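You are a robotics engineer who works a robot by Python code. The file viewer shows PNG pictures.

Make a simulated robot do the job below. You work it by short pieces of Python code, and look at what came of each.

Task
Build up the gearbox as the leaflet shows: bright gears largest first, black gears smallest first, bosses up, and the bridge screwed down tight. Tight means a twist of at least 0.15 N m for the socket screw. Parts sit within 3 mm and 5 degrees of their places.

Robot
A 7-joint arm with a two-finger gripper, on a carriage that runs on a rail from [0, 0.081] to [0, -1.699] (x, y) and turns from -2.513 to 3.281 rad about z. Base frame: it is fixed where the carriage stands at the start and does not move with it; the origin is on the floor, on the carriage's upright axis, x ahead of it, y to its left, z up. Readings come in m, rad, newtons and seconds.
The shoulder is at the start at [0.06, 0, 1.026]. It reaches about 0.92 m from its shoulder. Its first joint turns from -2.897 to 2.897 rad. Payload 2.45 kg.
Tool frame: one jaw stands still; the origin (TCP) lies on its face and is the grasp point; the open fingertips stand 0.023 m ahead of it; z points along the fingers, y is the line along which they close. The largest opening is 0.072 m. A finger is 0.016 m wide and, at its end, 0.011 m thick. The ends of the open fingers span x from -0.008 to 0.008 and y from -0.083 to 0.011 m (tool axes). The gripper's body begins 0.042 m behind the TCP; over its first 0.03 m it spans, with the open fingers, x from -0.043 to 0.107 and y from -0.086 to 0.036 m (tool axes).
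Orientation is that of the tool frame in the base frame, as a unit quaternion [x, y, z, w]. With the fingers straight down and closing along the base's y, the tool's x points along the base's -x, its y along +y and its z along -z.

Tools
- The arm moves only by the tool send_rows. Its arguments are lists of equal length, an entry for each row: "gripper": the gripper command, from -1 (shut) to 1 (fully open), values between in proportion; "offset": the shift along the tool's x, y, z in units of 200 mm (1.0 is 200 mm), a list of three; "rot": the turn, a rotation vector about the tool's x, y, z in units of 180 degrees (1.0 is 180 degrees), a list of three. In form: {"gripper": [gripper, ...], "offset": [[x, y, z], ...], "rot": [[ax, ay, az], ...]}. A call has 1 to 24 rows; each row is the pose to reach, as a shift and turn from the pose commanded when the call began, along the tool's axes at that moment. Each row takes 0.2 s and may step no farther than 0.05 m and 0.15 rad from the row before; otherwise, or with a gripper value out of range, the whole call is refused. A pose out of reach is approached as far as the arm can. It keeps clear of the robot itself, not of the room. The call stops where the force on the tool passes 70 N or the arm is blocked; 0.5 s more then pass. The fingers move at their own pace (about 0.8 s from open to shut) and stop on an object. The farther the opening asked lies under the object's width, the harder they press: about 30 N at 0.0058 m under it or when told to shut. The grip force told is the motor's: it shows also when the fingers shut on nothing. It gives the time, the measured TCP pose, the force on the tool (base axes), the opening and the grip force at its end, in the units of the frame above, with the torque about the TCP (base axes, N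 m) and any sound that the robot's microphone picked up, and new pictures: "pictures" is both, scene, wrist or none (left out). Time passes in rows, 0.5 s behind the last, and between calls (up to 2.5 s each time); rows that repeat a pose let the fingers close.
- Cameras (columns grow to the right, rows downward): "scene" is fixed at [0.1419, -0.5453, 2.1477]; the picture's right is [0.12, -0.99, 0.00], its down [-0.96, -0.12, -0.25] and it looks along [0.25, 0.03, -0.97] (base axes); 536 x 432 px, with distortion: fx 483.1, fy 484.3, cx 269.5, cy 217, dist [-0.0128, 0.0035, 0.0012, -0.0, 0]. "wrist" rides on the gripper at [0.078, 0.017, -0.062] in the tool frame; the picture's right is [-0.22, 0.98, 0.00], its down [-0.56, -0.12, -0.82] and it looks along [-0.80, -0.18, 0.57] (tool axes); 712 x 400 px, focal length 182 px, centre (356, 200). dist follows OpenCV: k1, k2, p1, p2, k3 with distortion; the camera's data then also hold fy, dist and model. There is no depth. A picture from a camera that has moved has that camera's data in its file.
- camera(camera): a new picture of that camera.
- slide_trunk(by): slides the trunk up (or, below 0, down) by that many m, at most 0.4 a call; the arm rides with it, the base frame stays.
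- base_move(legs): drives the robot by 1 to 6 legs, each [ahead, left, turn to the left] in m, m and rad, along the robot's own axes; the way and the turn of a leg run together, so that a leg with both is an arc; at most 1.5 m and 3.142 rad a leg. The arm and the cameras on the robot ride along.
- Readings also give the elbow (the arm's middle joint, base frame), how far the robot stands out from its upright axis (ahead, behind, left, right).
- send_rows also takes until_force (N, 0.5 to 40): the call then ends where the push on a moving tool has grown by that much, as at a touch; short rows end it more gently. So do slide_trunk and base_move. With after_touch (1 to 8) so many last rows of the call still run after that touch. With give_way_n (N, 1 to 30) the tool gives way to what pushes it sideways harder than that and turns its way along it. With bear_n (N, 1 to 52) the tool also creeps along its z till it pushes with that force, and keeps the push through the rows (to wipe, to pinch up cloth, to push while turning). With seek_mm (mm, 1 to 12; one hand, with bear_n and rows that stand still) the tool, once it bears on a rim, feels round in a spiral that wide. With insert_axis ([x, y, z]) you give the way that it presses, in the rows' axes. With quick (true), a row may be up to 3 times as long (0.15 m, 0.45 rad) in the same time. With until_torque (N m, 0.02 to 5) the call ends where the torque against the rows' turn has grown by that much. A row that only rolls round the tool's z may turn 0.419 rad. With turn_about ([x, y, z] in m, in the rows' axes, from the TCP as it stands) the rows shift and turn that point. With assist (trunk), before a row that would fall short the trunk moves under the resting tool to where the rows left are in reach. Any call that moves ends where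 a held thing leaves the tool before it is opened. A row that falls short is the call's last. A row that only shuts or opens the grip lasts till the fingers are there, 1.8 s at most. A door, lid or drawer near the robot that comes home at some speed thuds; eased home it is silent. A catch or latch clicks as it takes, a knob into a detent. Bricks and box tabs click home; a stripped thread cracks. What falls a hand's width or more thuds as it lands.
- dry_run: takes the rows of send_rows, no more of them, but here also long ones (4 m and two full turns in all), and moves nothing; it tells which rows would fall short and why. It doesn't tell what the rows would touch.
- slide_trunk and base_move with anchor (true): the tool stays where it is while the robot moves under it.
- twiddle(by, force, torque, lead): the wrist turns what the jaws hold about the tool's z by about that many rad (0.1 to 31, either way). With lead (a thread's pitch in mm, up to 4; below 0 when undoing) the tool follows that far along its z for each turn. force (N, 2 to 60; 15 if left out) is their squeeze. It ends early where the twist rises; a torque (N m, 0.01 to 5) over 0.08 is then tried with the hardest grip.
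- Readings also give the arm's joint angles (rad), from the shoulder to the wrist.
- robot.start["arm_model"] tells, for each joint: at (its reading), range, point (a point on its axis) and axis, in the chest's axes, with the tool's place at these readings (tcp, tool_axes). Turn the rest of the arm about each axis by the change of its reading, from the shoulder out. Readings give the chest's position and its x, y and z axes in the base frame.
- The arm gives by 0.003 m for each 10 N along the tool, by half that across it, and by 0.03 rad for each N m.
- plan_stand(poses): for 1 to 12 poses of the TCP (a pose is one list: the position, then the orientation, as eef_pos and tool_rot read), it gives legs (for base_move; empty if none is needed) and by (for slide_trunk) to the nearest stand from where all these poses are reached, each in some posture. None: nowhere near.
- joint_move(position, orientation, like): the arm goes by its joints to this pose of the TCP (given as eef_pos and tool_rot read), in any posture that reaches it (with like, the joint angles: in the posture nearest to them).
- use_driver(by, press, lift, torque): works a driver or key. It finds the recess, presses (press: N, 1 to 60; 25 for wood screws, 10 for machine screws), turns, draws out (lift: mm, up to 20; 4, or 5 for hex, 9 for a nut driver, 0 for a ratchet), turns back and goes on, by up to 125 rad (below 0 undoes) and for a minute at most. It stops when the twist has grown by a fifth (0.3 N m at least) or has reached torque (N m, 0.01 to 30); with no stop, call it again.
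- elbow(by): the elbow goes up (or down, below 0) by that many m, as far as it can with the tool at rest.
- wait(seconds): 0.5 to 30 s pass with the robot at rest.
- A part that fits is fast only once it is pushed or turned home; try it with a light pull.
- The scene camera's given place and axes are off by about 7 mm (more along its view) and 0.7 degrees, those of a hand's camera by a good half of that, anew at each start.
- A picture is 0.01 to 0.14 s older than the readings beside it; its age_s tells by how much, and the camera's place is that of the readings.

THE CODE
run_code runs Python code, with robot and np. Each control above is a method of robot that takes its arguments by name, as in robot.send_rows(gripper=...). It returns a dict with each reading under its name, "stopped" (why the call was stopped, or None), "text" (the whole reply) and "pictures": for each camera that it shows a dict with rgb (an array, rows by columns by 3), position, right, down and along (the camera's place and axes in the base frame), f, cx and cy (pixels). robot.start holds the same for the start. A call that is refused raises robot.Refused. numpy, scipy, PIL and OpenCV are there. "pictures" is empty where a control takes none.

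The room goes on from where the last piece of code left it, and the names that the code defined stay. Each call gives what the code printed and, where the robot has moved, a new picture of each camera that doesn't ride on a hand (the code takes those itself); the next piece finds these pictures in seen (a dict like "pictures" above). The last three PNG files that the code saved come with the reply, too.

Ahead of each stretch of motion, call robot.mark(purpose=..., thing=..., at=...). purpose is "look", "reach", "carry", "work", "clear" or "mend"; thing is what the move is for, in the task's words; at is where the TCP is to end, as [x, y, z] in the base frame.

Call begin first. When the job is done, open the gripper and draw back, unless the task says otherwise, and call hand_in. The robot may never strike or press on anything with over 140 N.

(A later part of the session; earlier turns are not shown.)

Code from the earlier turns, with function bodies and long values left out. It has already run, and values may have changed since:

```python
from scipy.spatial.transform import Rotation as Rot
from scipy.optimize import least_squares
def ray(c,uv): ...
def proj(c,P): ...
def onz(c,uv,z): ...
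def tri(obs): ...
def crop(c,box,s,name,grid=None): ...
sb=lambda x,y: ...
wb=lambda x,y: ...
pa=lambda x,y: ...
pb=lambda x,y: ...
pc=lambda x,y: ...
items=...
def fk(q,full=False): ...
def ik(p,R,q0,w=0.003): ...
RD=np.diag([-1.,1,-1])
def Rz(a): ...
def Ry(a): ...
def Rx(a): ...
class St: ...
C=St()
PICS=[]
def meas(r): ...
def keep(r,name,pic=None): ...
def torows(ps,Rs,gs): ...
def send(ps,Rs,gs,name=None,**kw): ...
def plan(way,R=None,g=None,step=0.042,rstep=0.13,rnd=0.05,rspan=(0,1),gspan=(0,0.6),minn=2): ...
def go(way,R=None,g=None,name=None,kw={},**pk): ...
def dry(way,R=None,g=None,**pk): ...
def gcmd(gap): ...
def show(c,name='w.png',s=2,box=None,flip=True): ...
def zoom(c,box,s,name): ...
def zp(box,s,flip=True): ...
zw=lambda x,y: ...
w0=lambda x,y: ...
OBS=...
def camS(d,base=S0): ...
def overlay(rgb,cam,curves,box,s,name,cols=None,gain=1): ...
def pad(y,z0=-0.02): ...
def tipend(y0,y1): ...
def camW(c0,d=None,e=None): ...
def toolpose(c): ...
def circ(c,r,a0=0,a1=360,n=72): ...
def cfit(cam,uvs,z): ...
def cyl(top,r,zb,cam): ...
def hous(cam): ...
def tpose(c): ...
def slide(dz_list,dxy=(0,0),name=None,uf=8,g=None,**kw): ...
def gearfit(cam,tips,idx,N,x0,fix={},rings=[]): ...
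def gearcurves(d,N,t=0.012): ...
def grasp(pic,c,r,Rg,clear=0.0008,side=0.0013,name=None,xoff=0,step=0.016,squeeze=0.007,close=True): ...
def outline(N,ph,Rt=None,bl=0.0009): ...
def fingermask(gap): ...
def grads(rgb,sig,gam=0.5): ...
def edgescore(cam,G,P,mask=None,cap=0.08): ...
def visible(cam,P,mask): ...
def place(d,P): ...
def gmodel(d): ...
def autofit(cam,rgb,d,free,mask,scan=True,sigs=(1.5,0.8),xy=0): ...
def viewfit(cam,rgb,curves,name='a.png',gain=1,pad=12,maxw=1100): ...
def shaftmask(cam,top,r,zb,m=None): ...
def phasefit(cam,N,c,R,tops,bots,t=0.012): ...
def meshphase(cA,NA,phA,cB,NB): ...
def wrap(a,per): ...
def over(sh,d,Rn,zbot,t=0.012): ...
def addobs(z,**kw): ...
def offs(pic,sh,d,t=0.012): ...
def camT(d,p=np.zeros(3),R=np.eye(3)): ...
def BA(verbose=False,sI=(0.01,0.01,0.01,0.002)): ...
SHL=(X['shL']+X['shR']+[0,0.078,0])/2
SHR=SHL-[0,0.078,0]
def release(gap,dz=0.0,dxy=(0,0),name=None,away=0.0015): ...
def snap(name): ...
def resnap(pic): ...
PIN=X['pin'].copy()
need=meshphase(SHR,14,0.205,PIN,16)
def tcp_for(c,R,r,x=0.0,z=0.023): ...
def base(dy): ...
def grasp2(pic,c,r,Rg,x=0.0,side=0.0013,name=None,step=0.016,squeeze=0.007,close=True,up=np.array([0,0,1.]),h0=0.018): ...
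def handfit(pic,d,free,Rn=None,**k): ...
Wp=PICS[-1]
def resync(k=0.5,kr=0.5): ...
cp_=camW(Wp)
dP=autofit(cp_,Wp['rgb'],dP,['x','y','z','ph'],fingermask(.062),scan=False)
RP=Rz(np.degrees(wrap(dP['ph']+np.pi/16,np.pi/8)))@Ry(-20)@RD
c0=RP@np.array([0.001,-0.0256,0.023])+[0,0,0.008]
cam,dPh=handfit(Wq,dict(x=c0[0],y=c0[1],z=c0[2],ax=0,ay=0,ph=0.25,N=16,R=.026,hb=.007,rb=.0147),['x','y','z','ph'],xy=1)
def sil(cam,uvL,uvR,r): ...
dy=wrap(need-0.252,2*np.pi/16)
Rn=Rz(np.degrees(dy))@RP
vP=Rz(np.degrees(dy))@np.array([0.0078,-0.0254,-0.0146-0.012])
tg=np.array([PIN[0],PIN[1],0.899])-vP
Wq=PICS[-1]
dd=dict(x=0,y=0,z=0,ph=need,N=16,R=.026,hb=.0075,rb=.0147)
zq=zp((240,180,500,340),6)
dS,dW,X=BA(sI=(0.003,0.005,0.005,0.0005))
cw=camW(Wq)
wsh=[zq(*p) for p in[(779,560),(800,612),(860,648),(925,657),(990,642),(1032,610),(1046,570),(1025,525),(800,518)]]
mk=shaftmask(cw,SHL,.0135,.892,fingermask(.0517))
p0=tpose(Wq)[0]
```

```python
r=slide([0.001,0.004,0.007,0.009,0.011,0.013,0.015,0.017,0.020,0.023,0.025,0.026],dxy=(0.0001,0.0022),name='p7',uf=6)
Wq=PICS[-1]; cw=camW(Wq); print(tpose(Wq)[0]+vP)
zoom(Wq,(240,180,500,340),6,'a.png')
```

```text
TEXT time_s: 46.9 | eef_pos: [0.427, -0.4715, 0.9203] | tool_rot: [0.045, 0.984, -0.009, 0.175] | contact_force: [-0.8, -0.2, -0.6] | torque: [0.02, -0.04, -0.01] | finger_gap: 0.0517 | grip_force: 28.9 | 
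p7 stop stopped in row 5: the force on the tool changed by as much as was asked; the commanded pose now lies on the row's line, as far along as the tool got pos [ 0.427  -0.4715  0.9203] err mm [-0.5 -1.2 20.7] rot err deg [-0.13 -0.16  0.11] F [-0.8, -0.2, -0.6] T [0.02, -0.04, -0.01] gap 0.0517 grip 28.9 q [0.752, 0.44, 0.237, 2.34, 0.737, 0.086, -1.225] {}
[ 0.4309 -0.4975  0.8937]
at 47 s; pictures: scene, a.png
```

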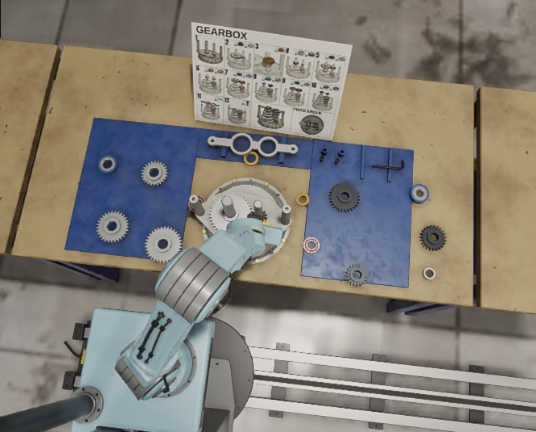

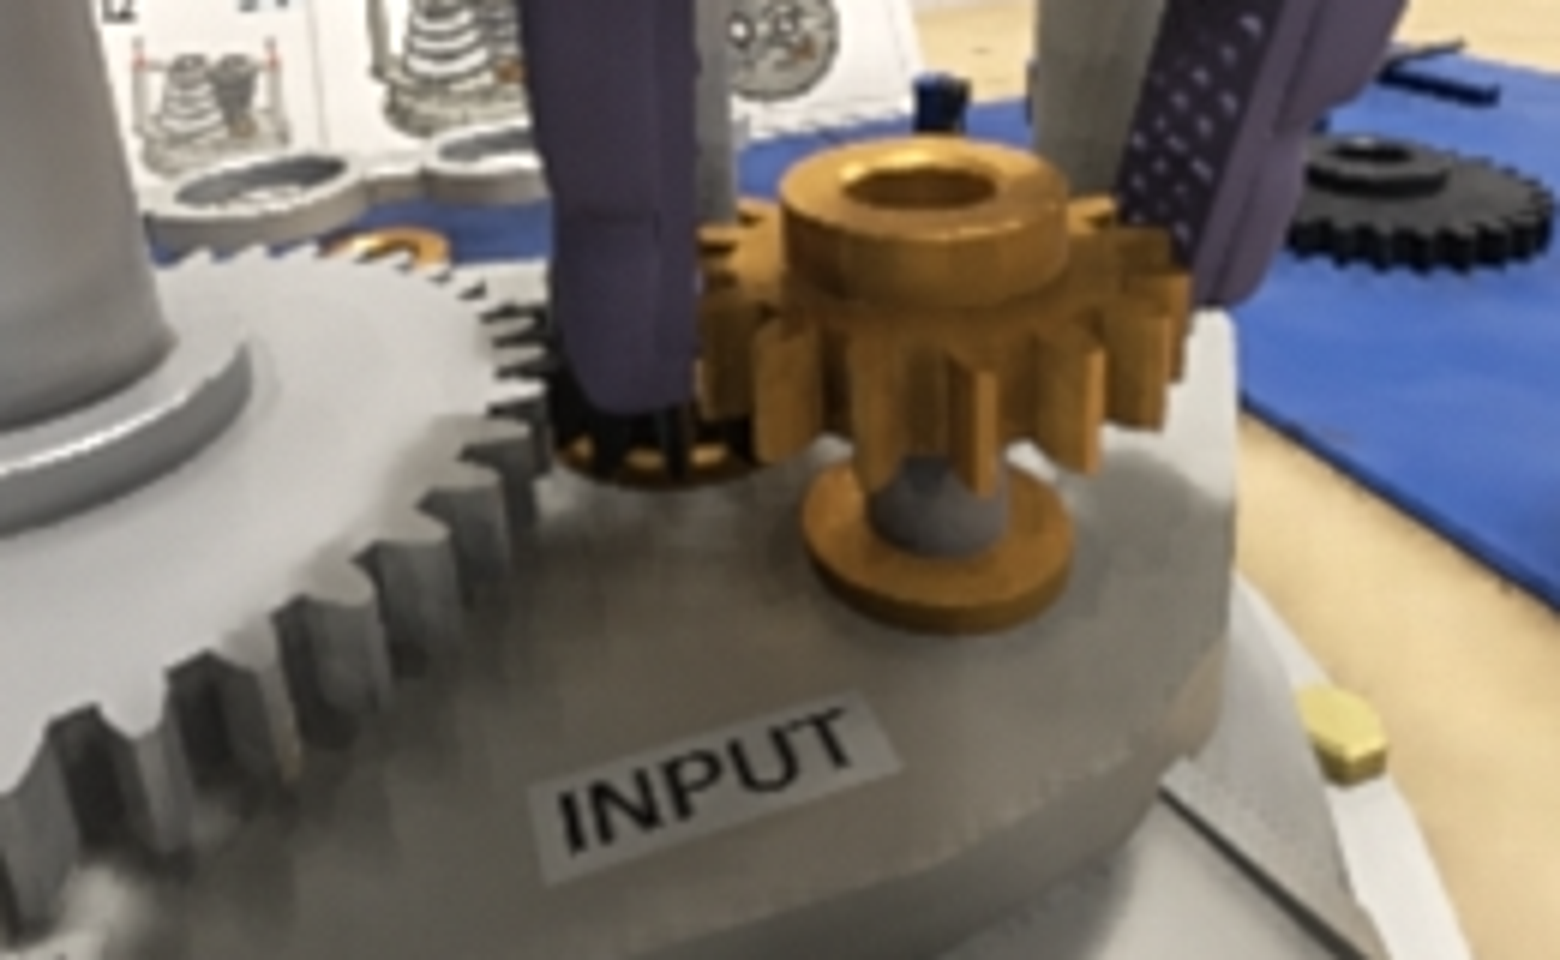

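```python
addobs(zq,lab3=(545,884),lab4=(862,690),bolt4=(1338,716))
dS,dW,X=BA(sI=(0.003,0.005,0.005,0.0005)); cD=camT(dW,np.zeros(3),RD); cw=camW(Wq)
wsh=[zq(*p) for p in[(803,512),(825,565),(885,602),(950,612),(1015,598),(1060,565),(1076,525),(1055,482),(825,472)]]
for z in (0.871,0.872,0.873): print(cfit(cw,wsh,z))
mk=shaftmask(cw,SHL,.0135,.892,fingermask(.0517))
d=autofit(cw,Wq['rgb'],dict(x=.4707,y=-.4004,z=.885,ph=0.004,N=38,R=.059),['x','y','z','ph'],mk,scan=True)
p0=tpose(Wq)[0]; print(p0,C.p,'pinion',p0+vP,'pin',X['pin'],'boss sil',sil(cw,zq(785,250),zq(1068,250),.0146))
print(np.linalg.norm(X['pin'][:2]-SHR[:2]),X['shR'],X['shL'])
overlay(Wq['rgb'],cw,[gmodel(dict(x=.470,y=-.4795,z=.873,ph=.205,N=14))[0],gmodel(d)[0]],(310,220,400,280),14,'a.png',gain=2.2)
```

```text
scene [-0.0022 -0.0035  0.0079  0.0019  0.0008 -0.0111] -0.00016756781895621497 wrist [ 0.0006 -0.001  -0.      0.0003  0.0013 -0.0097 -0.0009 -0.0031 -0.0028  0.      0.0008] [0.0008 0.0006 0.001  0.0025 0.0025 0.0027 0.0024 0.0042 0.0045 0.0005] rms 0.6382437073924895 cost 47.789630784499096
(array([ 0.4329, -0.4996,  0.871 ]), np.float64(0.015706137851834705), np.float64(0.00040448236381981255))
(array([ 0.4317, -0.499 ,  0.872 ]), np.float64(0.01551065409570063), np.float64(0.0003994480433194455))
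(array([ 0.4305, -0.4983,  0.873 ]), np.float64(0.015315170339554388), np.float64(0.0003944137228190085))
{'x': 0.4699, 'y': -0.401, 'z': 0.8852, 'ph': 0.0045, 'N': 38.0, 'R': 0.059}
[ 0.4268 -0.4709  0.9204] [ 0.427  -0.4715  0.9203] pinion [ 0.4307 -0.4972  0.8938] pin [ 0.4308 -0.4986  0.8911] boss sil [ 0.4309 -0.4974]
0.043815492098193416 [ 0.4701 -0.4793  1.0065] [ 0.469  -0.401   1.0063]
at 47 s; pictures: a.png
```

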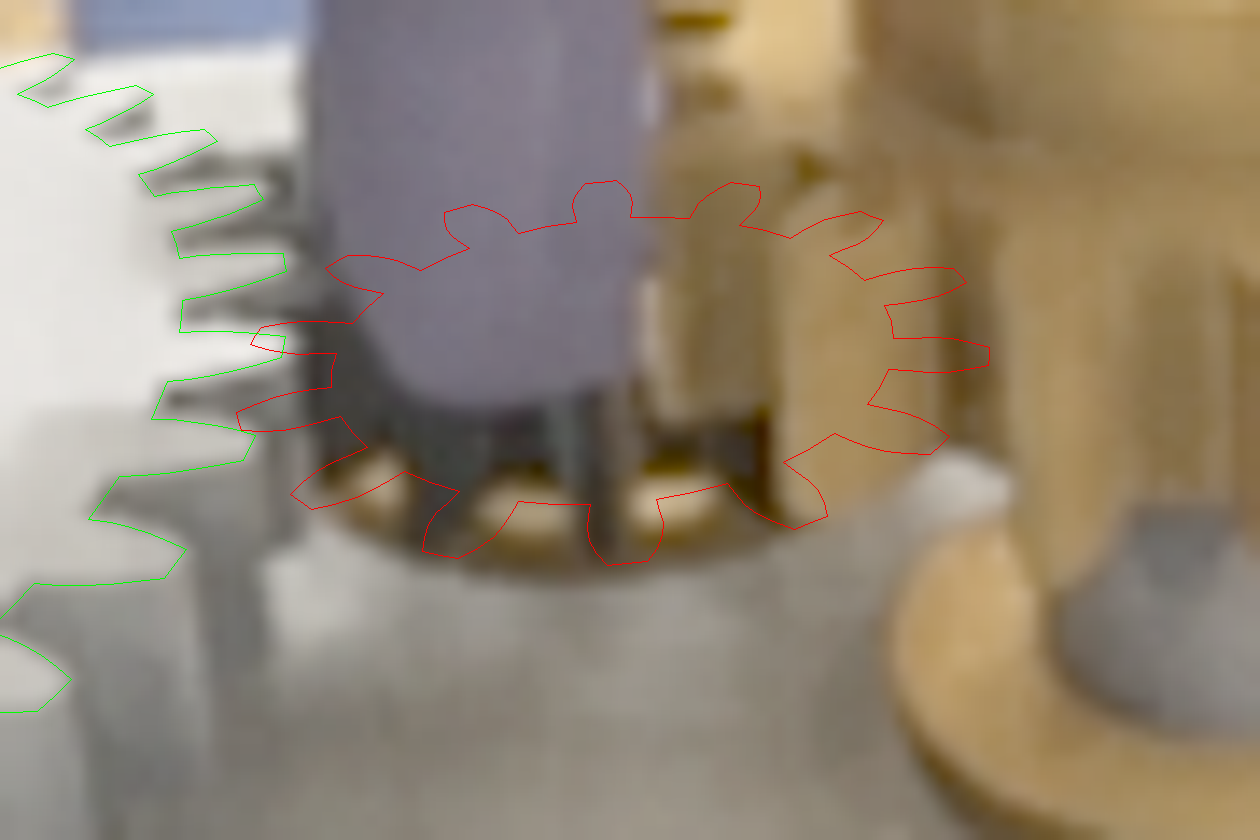

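```python
def send(ps,Rs,gs,name=None,**kw):
    r=robot.send_rows(**torows(ps,Rs,gs),pictures='wrist' if name else 'none',**kw)
    C.last=r; C.g=gs[-1]; mp,mR=meas(r)
    if r['stopped'] is None and not any(k in kw for k in ('bear_n','give_way_n')):
        C.p=np.array(ps[-1],float);C.R=Rs[-1].copy()
    elif r['stopped'] and "row's line" in r['stopped']:
        pts=[C.p]+list(ps); RR=[C.R]+list(Rs); best=None
        for i in range(len(ps)):
            v=pts[i+1]-pts[i]; t=np.clip((mp-pts[i])@v/max(v@v,1e-12),0,1); q=pts[i]+t*v; e=np.linalg.norm(q-mp)+0.05*np.linalg.norm(Rot.from_matrix(RR[i+1]@mR.T).as_rotvec())
            if best is None or e<best[0]: best=(e,q,i,t)
        _,q,i,t=best; C.p=q; C.R=RR[i]@Rot.from_rotvec(t*Rot.from_matrix(RR[i].T@RR[i+1]).as_rotvec()).as_matrix(); C.g=gs[i]
    else:
        C.p=mp; C.R=mR; print('TEXT',r['text'].split('joint angles')[0].replace('\n',' | '))
    if name: keep(r,name)
    ex=[l for l in r['text'].split('\n') if not any(l.startswith(k) for k in('time_s','eef_pos','tool_rot','contact_force','torque','finger_gap','grip_force','joint','elbow','trunk','robot x','stands','chest'))]
    print(name,'stop',r['stopped'],'pos',mp,'err mm',np.round((mp-np.array(ps[-1]))*1e3,1),'rot err deg',np.round(Rot.from_matrix(mR@Rs[-1].T).as_rotvec(degrees=True),2),'F',r['contact_force'],'T',r['torque'],'gap',r['finger_gap'],'grip',r['grip_force'],'q',r['joint angles'],ex)
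    return r
C.p=np.array([0.4275,-0.4703,0.9203]); C.R=Rn.copy()
r=slide([0.0,0.002,0.004,0.006,0.008,0.010,0.012,0.015,0.018,0.020,0.0215],dxy=(-0.0008,-0.002),name='p8',uf=8)
Wq=PICS[-1]; cw=camW(Wq); print(tpose(Wq)[0]+vP)
zoom(Wq,(240,180,500,340),6,'a.png')
```

```text
p8 stop stopped in row 6: the force on the tool changed by as much as was asked; the commanded pose now lies on the row's line, as far along as the tool got pos [ 0.4255 -0.4738  0.9176] err mm [-1.2 -1.5 18.8] rot err deg [ 0.01 -0.06  0.01] F [-1.3, 1.1, -1.5] T [0.07, 0.02, -0.07] gap 0.0517 grip 28.2 q [0.766, 0.449, 0.25, 2.342, 0.737, 0.077, -1.225] ["stopped in row 6: the force on the tool changed by as much as was asked; the commanded pose now lies on the row's line, as far along as the tool got"]
[ 0.4293 -0.4991  0.8909]
at 49 s; pictures: scene, a.png
```

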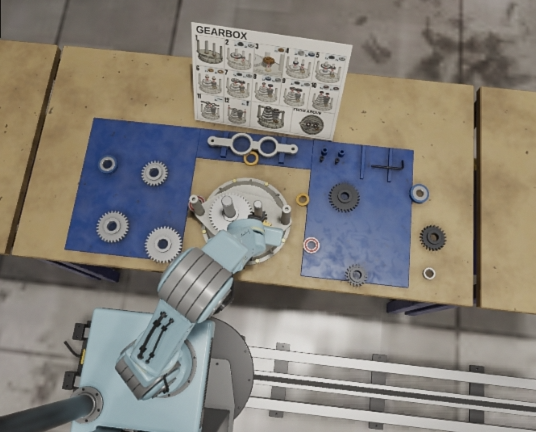

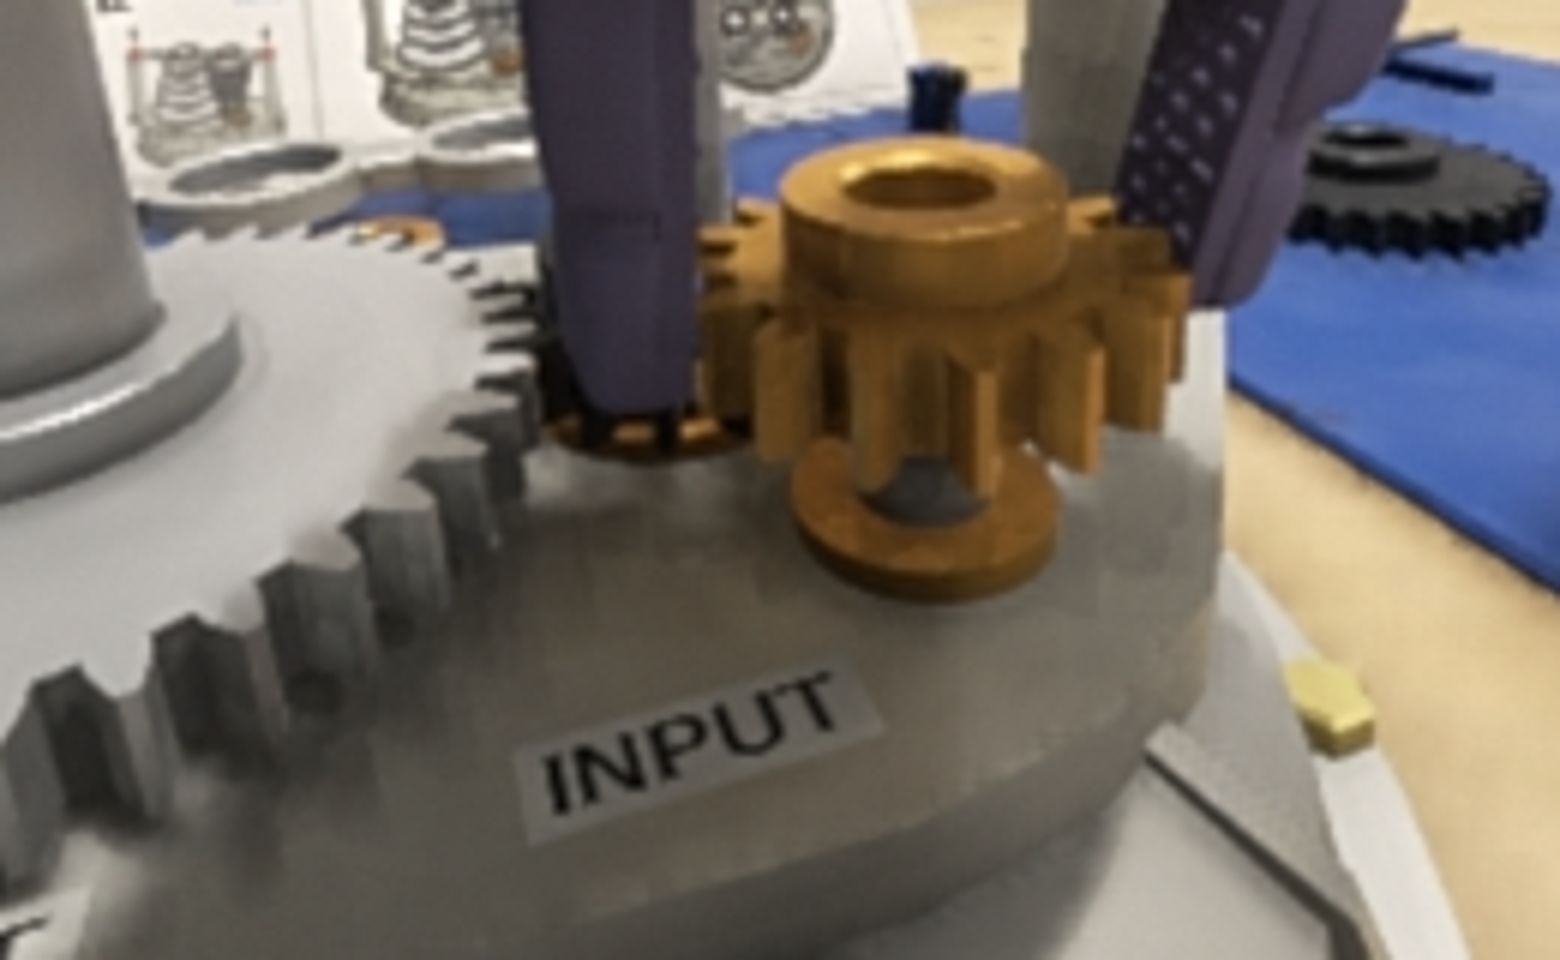

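```python
addobs(zq,lab3=(528,845),lab4=(848,655),bolt4=(1328,692))
dS,dW,X=BA(sI=(0.003,0.005,0.005,0.0005)); cD=camT(dW,np.zeros(3),RD); cw=camW(Wq)
wsh=[zq(*p) for p in[(790,487),(812,536),(870,570),(935,579),(1000,566),(1045,534),(1060,498),(1045,463),(808,450)]]
for z in (0.872,0.873): print(cfit(cw,wsh,z))
mk=shaftmask(cw,SHL,.0135,.892,fingermask(.0517))
d=autofit(cw,Wq['rgb'],dict(x=.4707,y=-.4004,z=.885,ph=0.004,N=38,R=.059),['x','y','z','ph'],mk,scan=False)
p0=tpose(Wq)[0]; print(p0,C.p,'pinion',p0+vP,'pin',X['pin'],'boss sil',sil(cw,zq(785,250),zq(1068,250),.0147))
crop(seen['scene'],(205,185,305,275),10,'b.png')
```

```text
scene [-0.0021 -0.0032  0.0079  0.0017  0.001  -0.0112] -0.00016564626411622437 wrist [ 0.0007 -0.001  -0.      0.0005  0.0015 -0.0097 -0.001  -0.0028 -0.003   0.      0.0008] [0.0008 0.0006 0.001  0.0025 0.0026 0.0028 0.0025 0.0041 0.0046 0.0005] rms 0.6357505130993856 cost 49.230843706541386
(array([ 0.4317, -0.4988,  0.872 ]), np.float64(0.015310282060688973), np.float64(0.00028681986905192635))
(array([ 0.4304, -0.4981,  0.873 ]), np.float64(0.015110032329207643), np.float64(0.00028306842923291216))
{'x': 0.47, 'y': -0.4012, 'z': 0.8852, 'ph': 0.0053, 'N': 38.0, 'R': 0.059}
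[ 0.4257 -0.472   0.9173] [ 0.4267 -0.4723  0.9176] pinion [ 0.4296 -0.4982  0.8907] pin [ 0.4307 -0.4987  0.8912] boss sil [ 0.4303 -0.4988]
at 49 s; pictures: b.png
```

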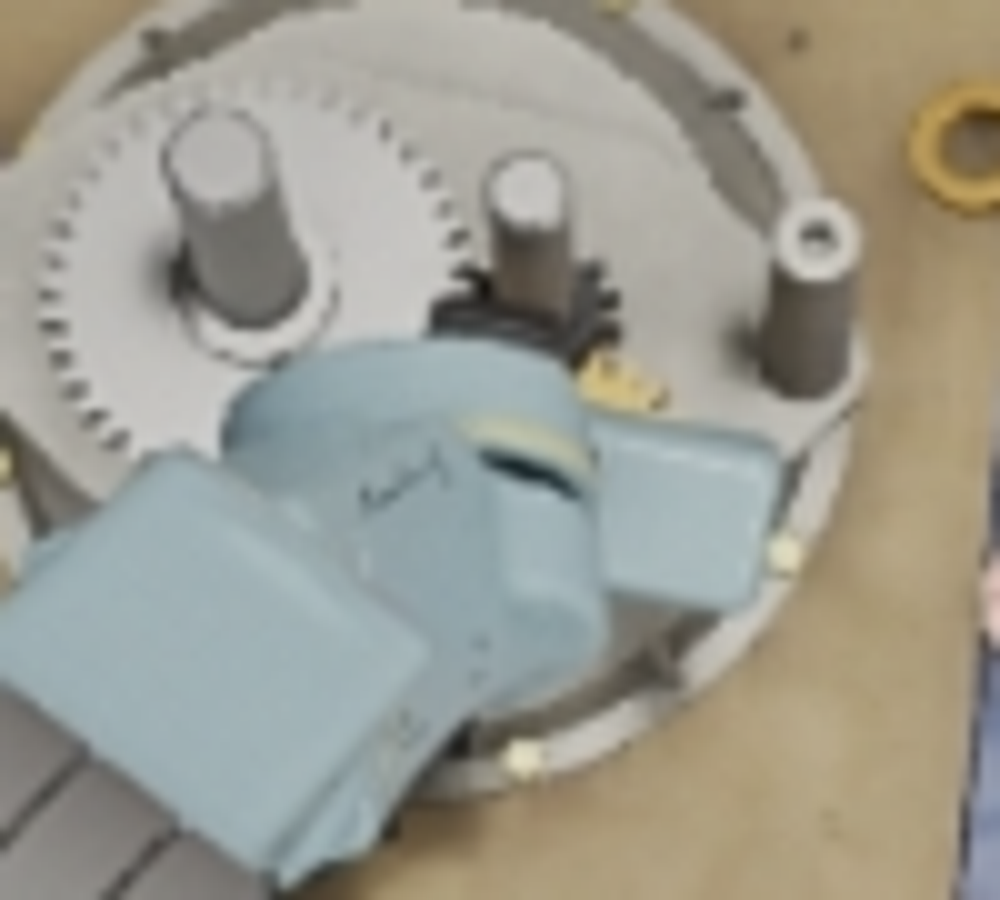

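```python
ims=[Wq['rgb'].astype(float)]+[robot.camera(camera='wrist')['pictures']['wrist']['rgb'].astype(float) for _ in range(5)]
av=np.mean(ims,0).astype(np.uint8)
overlay(av,cw,[],(345,195,455,290),13,'a.png',gain=1.5)
```

```text
at 49 s; pictures: a.png
```

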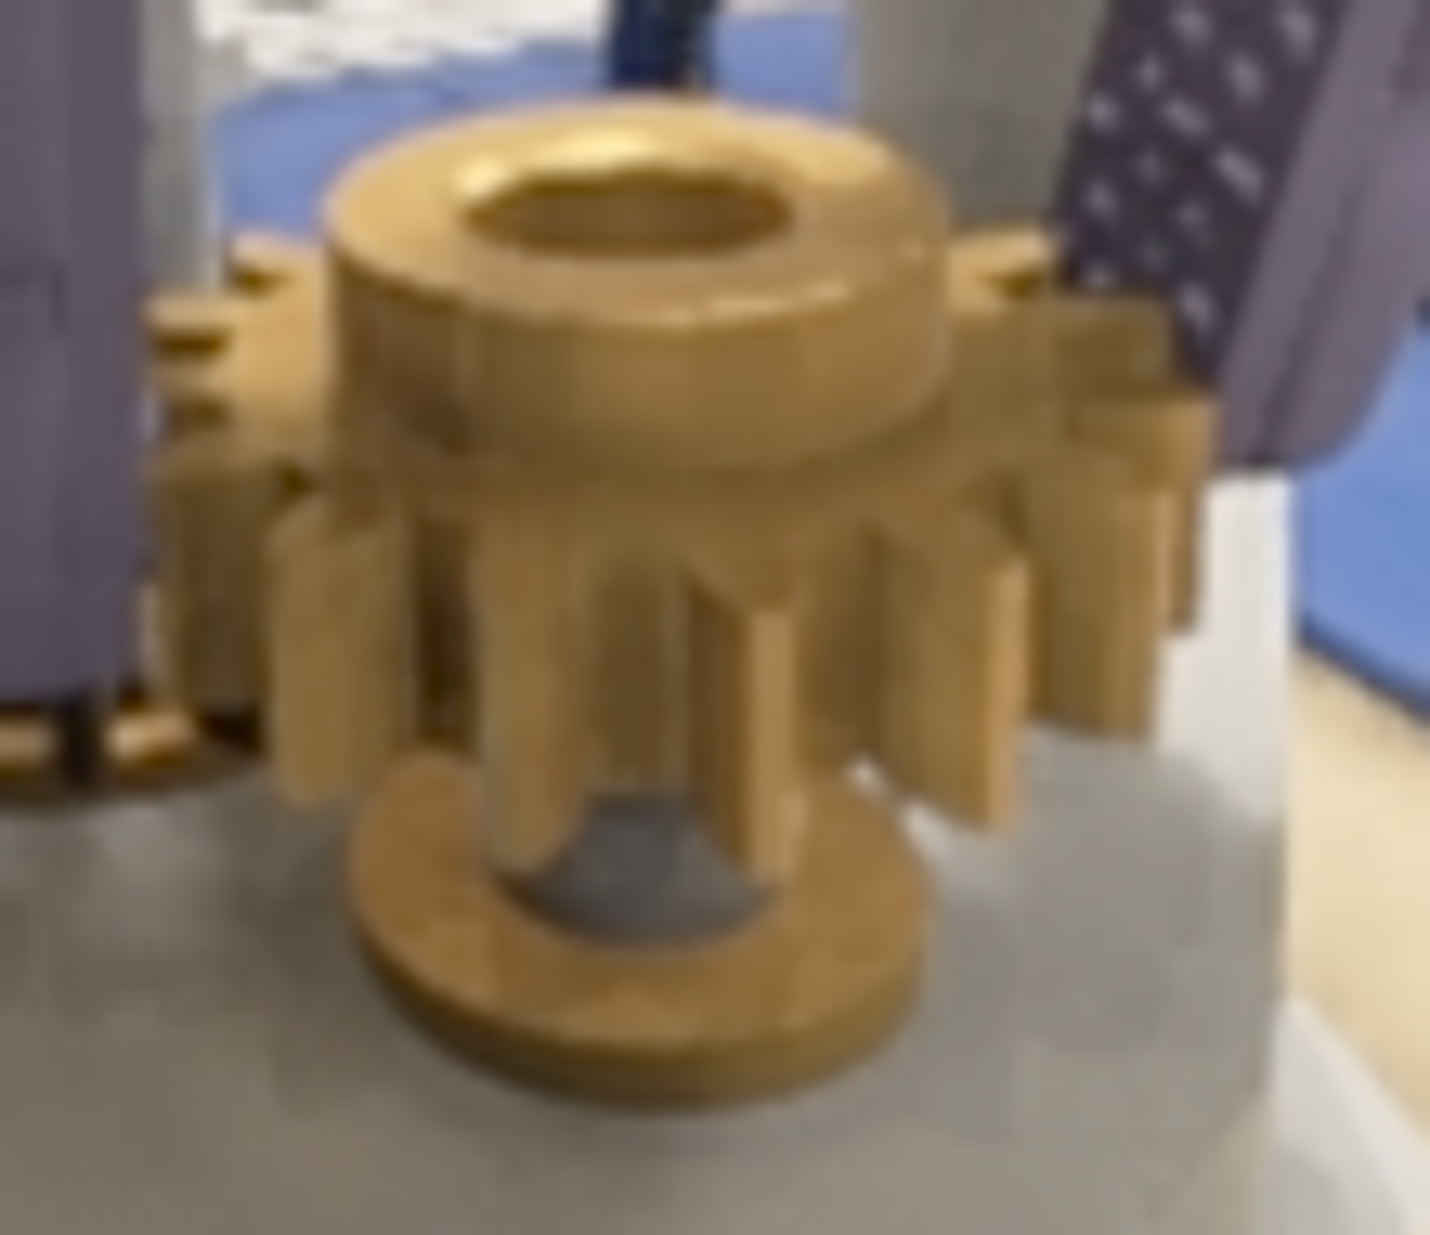

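```python
zr=zp((345,195,455,290),13)
TT=[(0,0,772,610),(0,1,772,880),(1,0,1008,566),(1,1,1000,832),(2,0,1160,487),(2,1,1145,737),(3,0,1212,402),(3,1,1192,628),(4,0,1165,308),(5,0,1045,238),(-1,1,507,865),(-2,0,280,545),(-2,1,285,800),(-3,0,160,465),(-3,1,172,702),(-6,0,235,242)]
uv=np.array([zr(a[2],a[3]) for a in TT]); kk=np.array([a[0] for a in TT]); bb=np.array([a[1] for a in TT])
for R_ in (0.026,0.0265):
    def f(v):
        a=v[3]+kk*np.pi/8; P=np.c_[R_*np.cos(a),R_*np.sin(a),-bb*v[4]]
        return (proj(cw,v[:3]+P@Rot.from_rotvec([v[5],v[6],0]).as_matrix().T)-uv).ravel()
    s=least_squares(f,[.43,-.498,.903,np.radians(185.8),.012,0,0],x_scale=.001); print(R_,s.x,np.degrees(s.x[3]),np.sqrt(np.mean(s.fun**2)))
    bt=[zr(*p) for p in [(326,215),(400,140),(520,106),(650,97),(780,112),(890,158),(948,228),(850,296),(700,322),(560,318),(420,282)]]
    print(cfit(cw,bt,s.x[2]+0.007))
wsh=[zr(*p) for p in [(349,860),(400,960),(520,1028),(660,1050),(790,1025),(890,960),(932,885),(895,805),(385,782)]]
wb_=[zr(*p) for p in [(420,1030),(530,1090),(660,1108),(790,1085),(885,1025)]]
for z in (0.872,0.873): print(cfit(cw,wsh,z), cfit(cw,wb_,z-0.004))
print(cfit(cw,[zr(*p) for p in [(500,885),(560,928),(645,945),(730,928),(782,890)]],0.8725))
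```

```text
0.026 [ 0.4301 -0.4985  0.9024  2.8545  0.012  -0.0048 -0.0132] 163.5517428733136 0.35499066120414574
(array([ 0.432 , -0.4995,  0.9094]), np.float64(0.015759323790182213), np.float64(0.0008218966012232116))
0.0265 [ 0.432  -0.4995  0.9015  2.8545  0.0123 -0.0048 -0.0132] 163.55174289799896 0.354990661204123
(array([ 0.4343, -0.5007,  0.9085]), np.float64(0.01611668298813291), np.float64(0.0008405339687985727))
(array([ 0.4321, -0.4991,  0.872 ]), np.float64(0.015137217251079704), np.float64(0.0002634244252809655)) (array([ 0.4321, -0.4988,  0.868 ]), np.float64(0.014407849930211608), np.float64(8.517034350750364e-05))
(array([ 0.4308, -0.4984,  0.873 ]), np.float64(0.014939231108303211), np.float64(0.00025997898448367103)) (array([ 0.4309, -0.4982,  0.869 ]), np.float64(0.014228772420354127), np.float64(8.411174745713493e-05))
(array([ 0.4318, -0.4991,  0.8725]), np.float64(0.007855783899205108), np.float64(7.765503987864408e-05))
at 49 s; pictures: none, as the robot has not moved
```

```python
robot.mark(purpose='work',thing='brass pinion',at=[0.427,-0.4722,0.899])
ax=(C.R.T@[0,0,-1.]).tolist()
r=send([C.p.copy()]*3,[C.R]*3,[C.g]*3,name='p9',bear_n=9,seek_mm=3,insert_axis=ax)
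Wq=PICS[-1]; zoom(Wq,(240,180,500,340),6,'a.png')
```

```text
TEXT time_s: 52.1 | eef_pos: [0.4261, -0.4714, 0.8993] | tool_rot: [0.046, 0.983, -0.017, 0.177] | contact_force: [-0.1, -0.7, -0.4] | mean force: [-0.87, 1.43, 2.9] | torque: [0.02, 0.05, -0.03] | finger_gap: 0.0517 | grip_force: 28.0 | 
p9 stop stopped in row 3: it sank and bears again, or is held from two sides; the commanded pose is now the measured one pos [ 0.4261 -0.4714  0.8993] err mm [ -0.6   0.9 -18.3] rot err deg [-1.02 -0.37 -0.17] F [-0.1, -0.7, -0.4] T [0.02, 0.05, -0.03] gap 0.0517 grip 28.0 q [0.84, 0.501, 0.349, 2.361, 0.759, -0.04, -1.199] ['mean force: [-0.87, 1.43, 2.9]', 'the tool went since the first touch: [-0.0006, 0.0009, -0.0168]', 'stopped in row 3: it sank and bears again, or is held from two sides; the commanded pose is now the measured one']
at 52 s; pictures: scene, a.png
```

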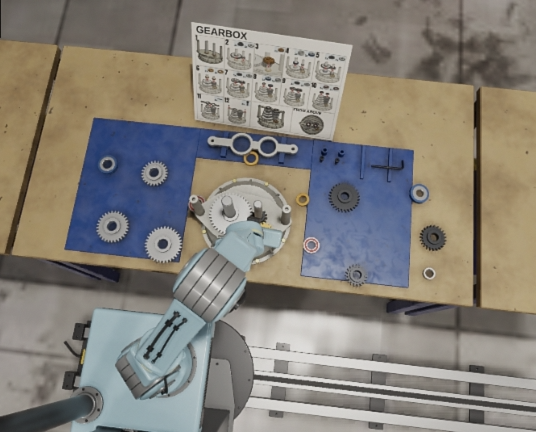

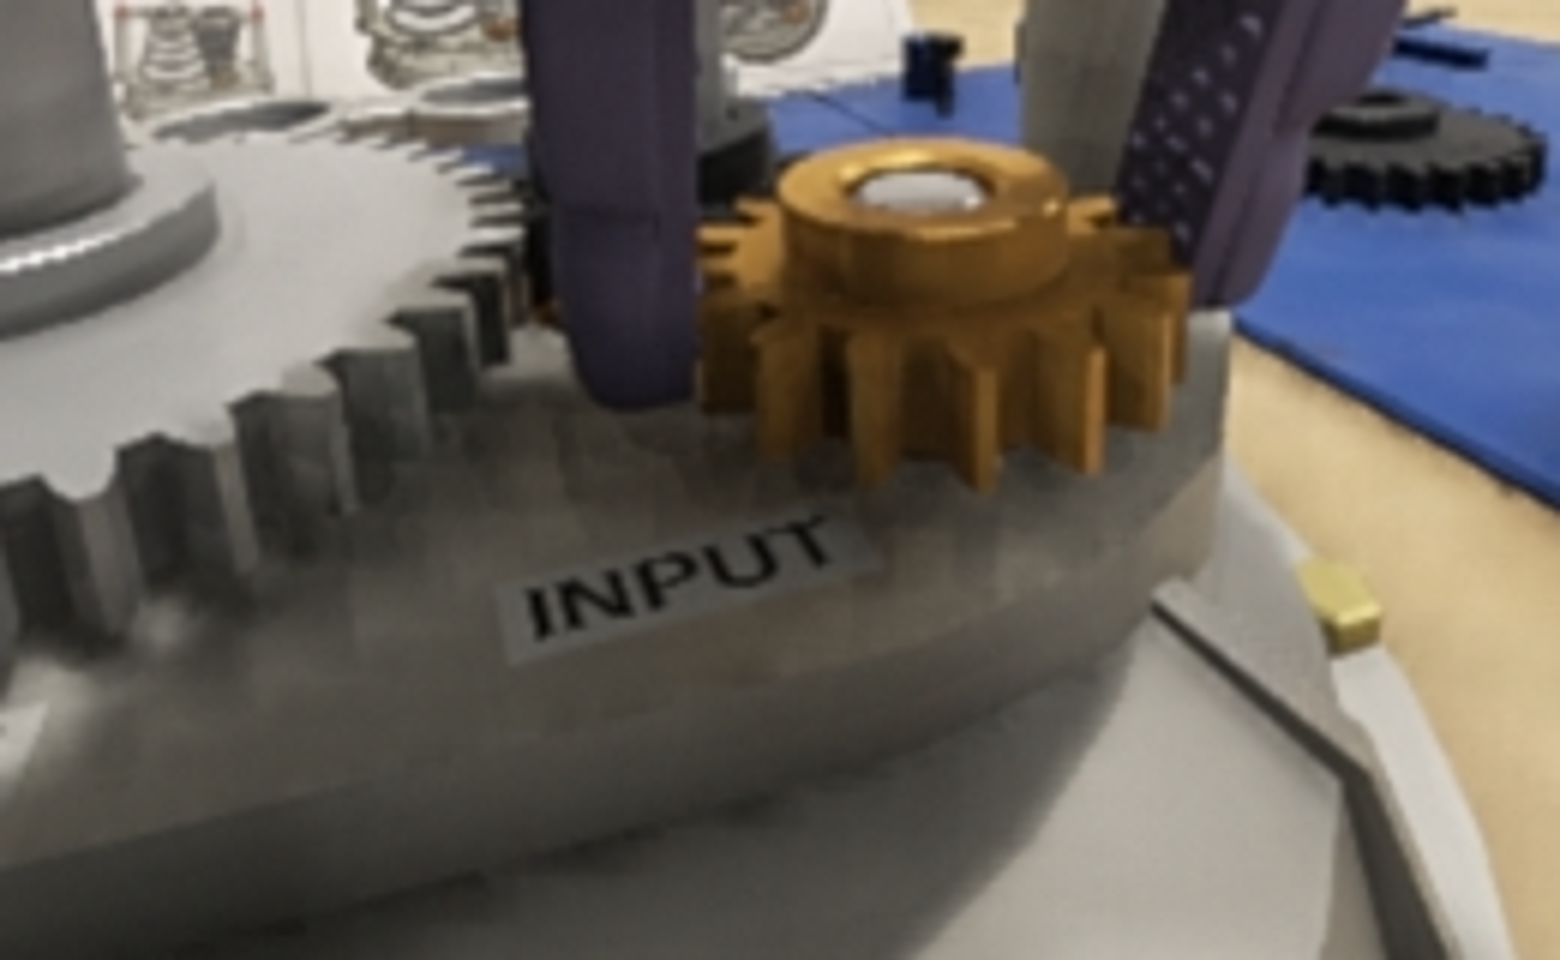

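```python
SC=camS(dS)
hts=dict(B2=.8445,B3=.8445,B4=.8445,blueL=.838,K4=.8445,K3=.841,K2=.8445,blueR=.836,steelR=.834,steelL=.834,brassR=.831,brassL=.832,redR=.836,redL=.833,brL=.85,brR=.85,scr1=.84,scr2=.84,keytip=.828,keyknee=.836)
P1={k:onz(SC,items[k][0],z)[0] for k,z in hts.items()}
for k,v in P1.items(): print(k,v,X.get(k))
robot.mark(purpose='clear',thing='brass pinion',at=[0.385,-0.46,1.02])
p=C.p.copy(); y=C.R[:,1]; zt=C.R[:,2]
r=send([p+y*0.001,p+y*0.0018,p+y*0.0018-zt*0.012,p+y*0.0018-zt*0.04],[C.R]*4,[gcmd(0.06)]*4,name='p10')
zoom(PICS[-1],(240,180,500,360),5,'b.png')
hv=P1['blueL']*[1,1,0]+[0,0.026+0.003,0.895]
robot.mark(purpose='reach',thing='blue collar for the output shaft',at=[float(hv[0]),float(hv[1]),0.853])
way=[[0.385,-0.46,1.04],[0.46,-0.24,1.06],hv+[0,0,0.07],hv]
dry(way,RD)
r=go(way,RD,g=gcmd(0.066),rnd=0.06,rspan=(0.15,0.7),name='bl1')
show(PICS[-1]); zoom(PICS[-1],(310,200,460,330),8,'a.png')
```

```text
B2 [ 0.3744 -0.2211  0.8445] None
B3 [ 0.4093 -0.0704  0.8445] None
B4 [ 0.5777 -0.1611  0.8445] [ 0.5783 -0.1609  0.8436]
blueL [ 0.591  -0.0197  0.838 ] None
K4 [ 0.5682 -0.7126  0.8445] [ 0.5683 -0.7119  0.8469]
K3 [ 0.4777 -0.9688  0.841 ] None
K2 [ 0.3492 -0.762   0.8445] [ 0.3482 -0.7616  0.8455]
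blueR [ 0.6035 -0.9267  0.836 ] [ 0.6036 -0.9268  0.8364]
steelR [ 0.3761 -0.9605  0.834 ] [ 0.376  -0.9602  0.8358]
steelL [ 0.3442 -0.3251  0.834 ] None
brassR [ 0.5483 -0.5944  0.831 ] [ 0.5483 -0.5944  0.8316]
brassL [ 0.6567 -0.4324  0.832 ] [ 0.6573 -0.4328  0.8304]
redR [ 0.418  -0.6315  0.836 ] [ 0.4176 -0.6316  0.8358]
redL [ 0.5017 -0.2953  0.833 ] None
brL [ 0.6914 -0.3157  0.85  ] [ 0.6913 -0.3159  0.8497]
brR [ 0.6922 -0.551   0.85  ] None
scr1 [ 0.6744 -0.6384  0.84  ] None
scr2 [ 0.6741 -0.6825  0.84  ] None
keytip [ 0.6729 -0.7848  0.828 ] None
keyknee [ 0.673  -0.8746  0.836 ] None
p10 stop None pos [ 0.4137 -0.4688  0.9382] err mm [ 1.3 -1.2  1.5] rot err deg [0. 0. 0.] F [0.7, 0.3, -0.3] T [-0.01, 0.0, 0.01] gap 0.0597 grip 0.3 q [0.744, 0.37, 0.215, 2.379, 0.71, 0.112, -1.21] []
18 every row is in reach
bl1 stop None pos [0.5897 0.0104 0.8972] err mm [-1.3  1.1  2.2] rot err deg [ 0.23  0.   -0.34] F [-1.0, 0.5, -0.3] T [-0.04, 0.03, 0.0] gap 0.0652 grip 0.0 q [-0.431, 0.862, 0.103, 1.422, -0.368, 1.004, 0.305] []
at 57 s; pictures: scene, b.png, w.png, a.png
```

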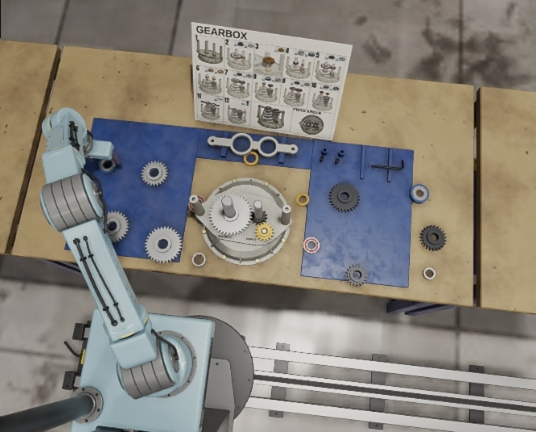

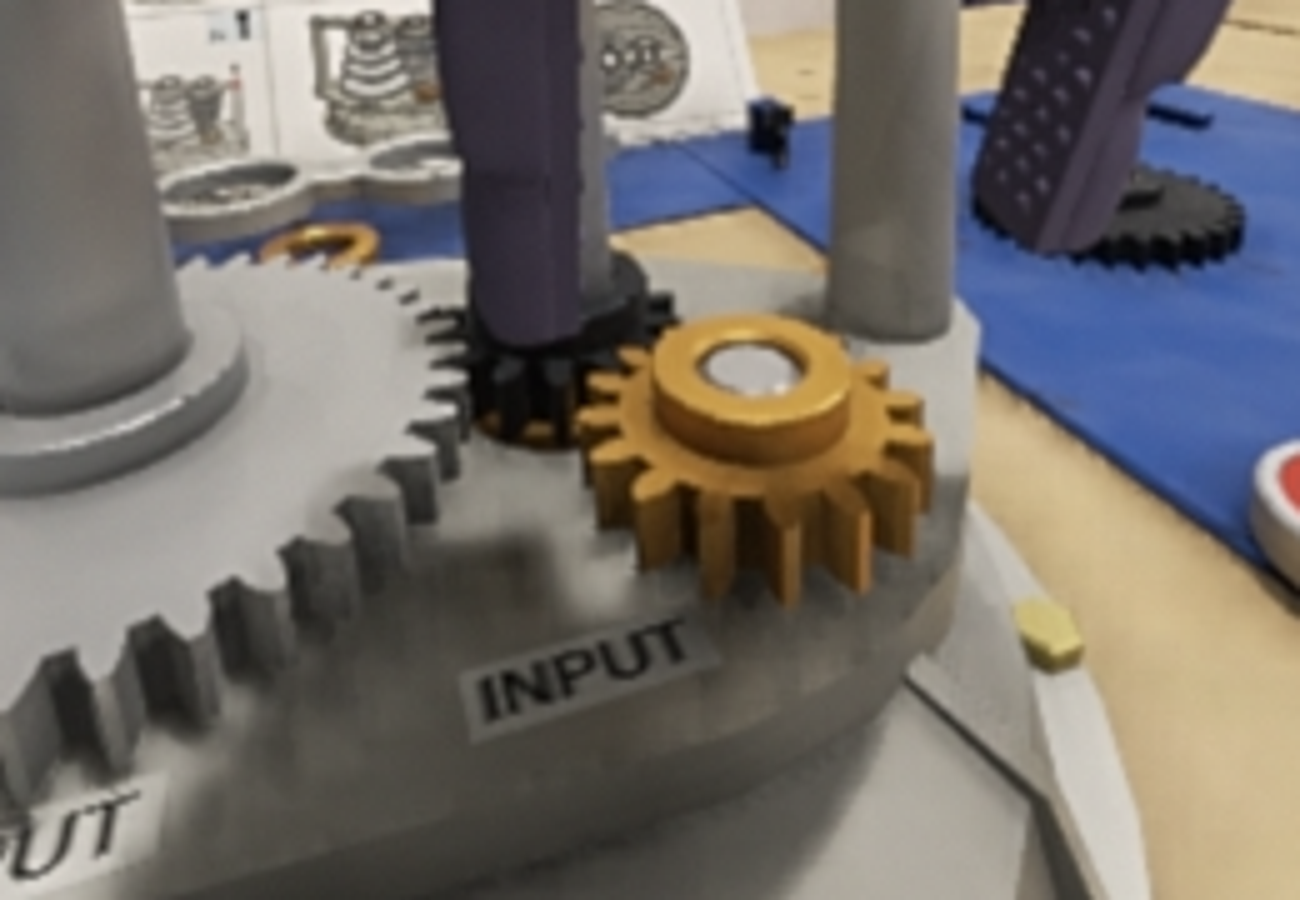

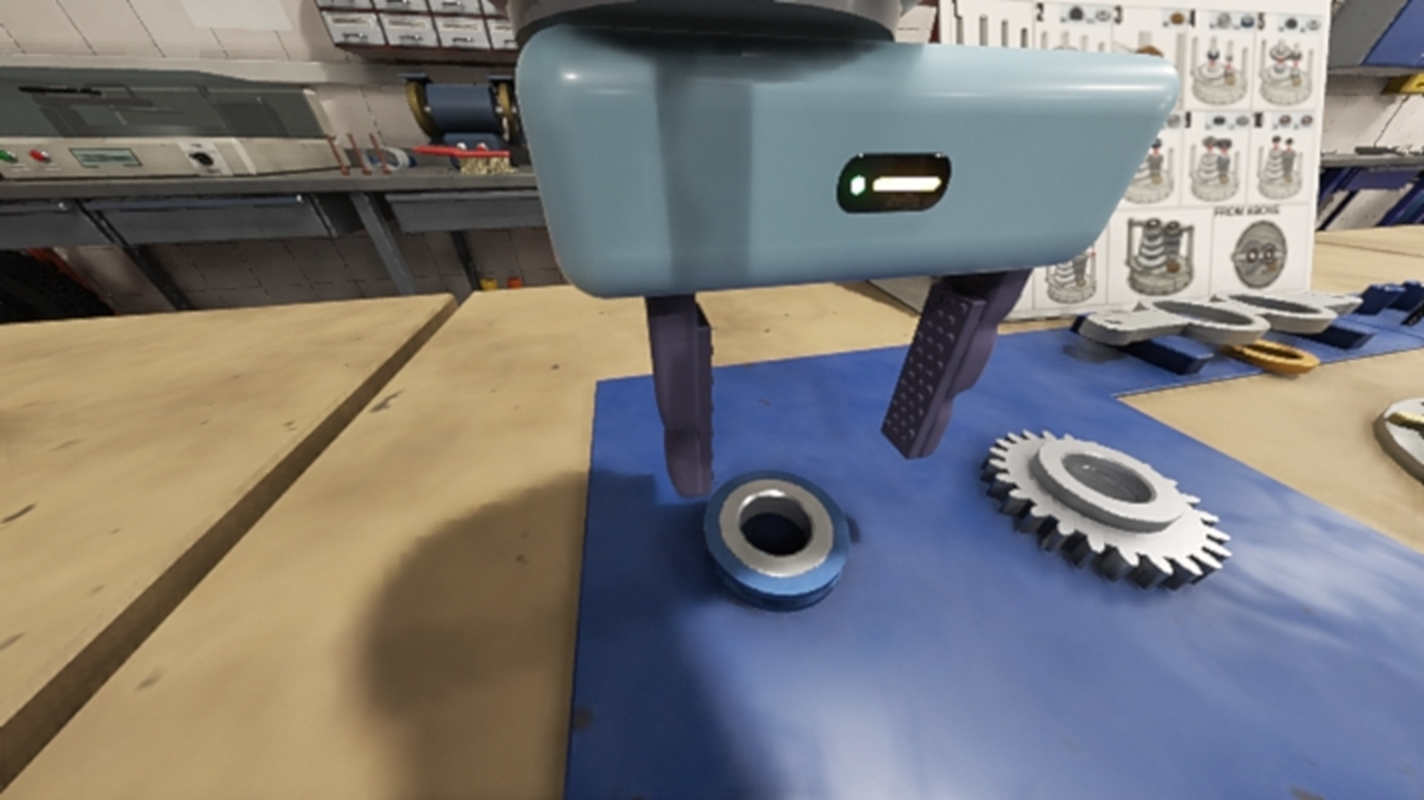

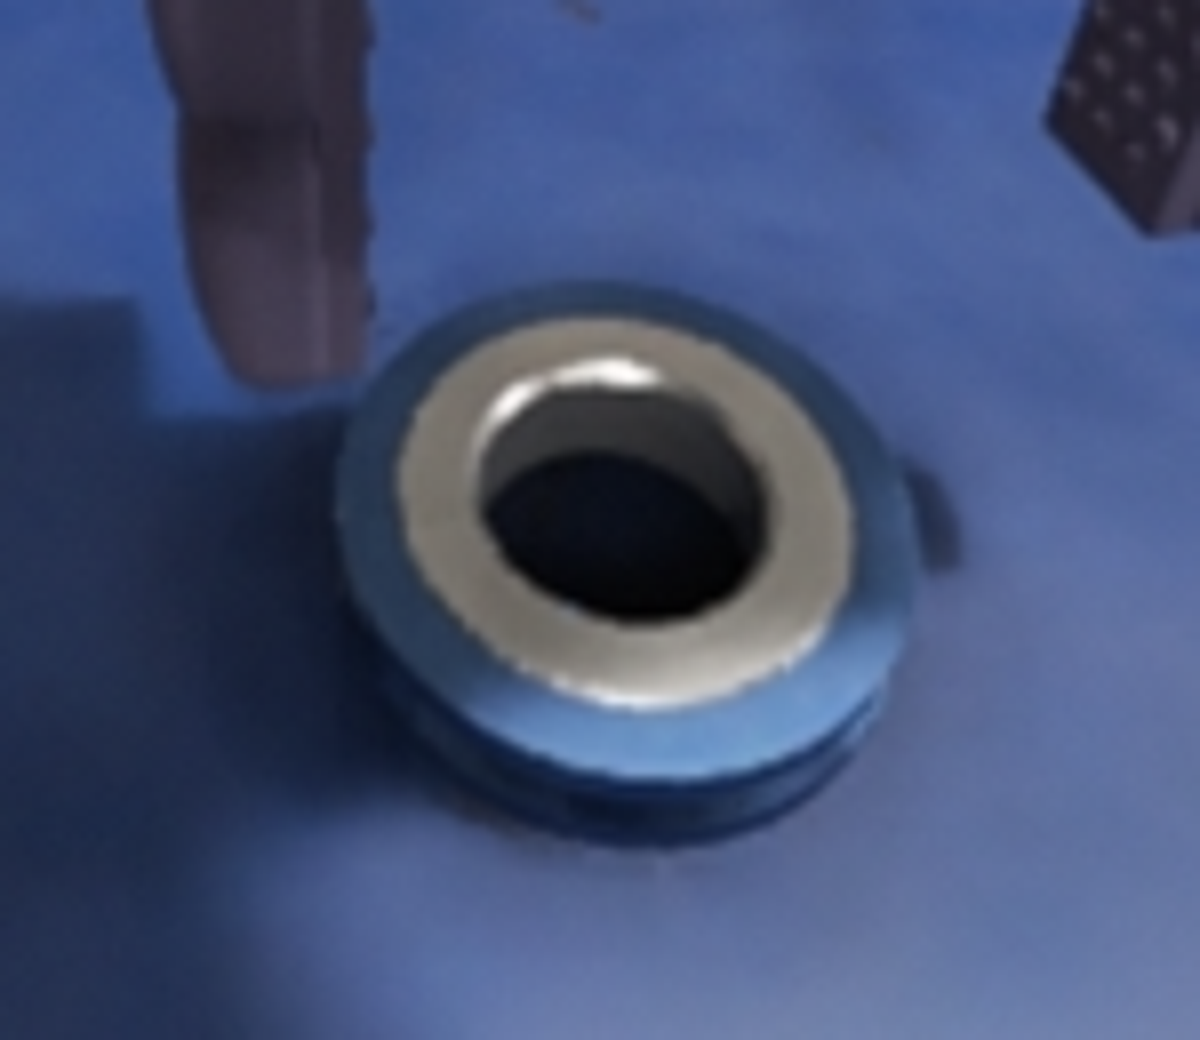

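```python
resync(0.5,0.5)
Wl=PICS[-1]; zl=zp((310,200,460,330),8)
addobs(zw,matL_in=(1117,395),B4=(1108,478))
OBS['blueL']=[('S',items['blueL'][0])]; addobs(zl,blueL=(620,494))
dS,dW,X=BA(sI=(0.003,0.005,0.005,0.0005)); cD=camT(dW,np.zeros(3),RD); cw=camW(Wl); print(X['blueL'],Wl['e'])
hub=[zl(*p) for p in [(398,480),(430,385),(510,330),(610,316),(720,345),(810,420),(855,530),(820,640),(740,695),(640,712),(530,675),(440,590)]]
outer=[zl(*p) for p in [(336,500),(370,380),(470,305),(600,281),(740,315),(860,410),(918,560),(880,680),(780,755),(650,780),(520,748),(400,655)]]
bore=[zl(*p) for p in [(478,490),(500,425),(600,385),(700,402),(770,500),(740,590),(640,624),(530,580)]]
bot=[zl(*p) for p in [(450,770),(550,830),(650,848),(760,820),(850,750)]]
for z in (0.836,0.838): print(cfit(cw,hub,z),cfit(cw,outer,z-0.001),cfit(cw,bore,z))
print(cfit(cw,bot,0.826))
```

```text
scene [-0.0022 -0.0051  0.0079  0.0034  0.0009 -0.0118] -0.00017055517871787646 wrist [ 0.0006 -0.0011 -0.     -0.0018  0.0013 -0.0092 -0.0012 -0.002  -0.0041 -0.      0.0008] [0.0008 0.0006 0.001  0.0022 0.0026 0.0021 0.0025 0.0039 0.0049 0.0005] rms 0.6477445413991136 cost 52.77478339751701
[ 0.5937 -0.0173  0.8342] [-0.     -0.     -0.0004  0.0007  0.0003 -0.0001]
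(array([ 0.5933, -0.0172,  0.836 ]), np.float64(0.022348940437523595), np.float64(0.0002811378043112287)) (array([ 0.5937, -0.0172,  0.835 ]), np.float64(0.02832838254909172), np.float64(0.00013341232229333662)) (array([ 0.5926, -0.0172,  0.836 ]), np.float64(0.014102194681857475), np.float64(0.000348824248066796))
(array([ 0.5919, -0.0165,  0.838 ]), np.float64(0.021984179067313044), np.float64(0.00027654929994783974)) (array([ 0.5923, -0.0165,  0.837 ]), np.float64(0.02786977208511618), np.float64(0.00013125249947531654)) (array([ 0.5913, -0.0165,  0.838 ]), np.float64(0.013872030040744105), np.float64(0.0003431310201915263))
(array([ 0.5904, -0.016 ,  0.826 ]), np.float64(0.02620626517172549), np.float64(0.0001616109213244353))
at 57 s; pictures: none, as the robot has not moved
```

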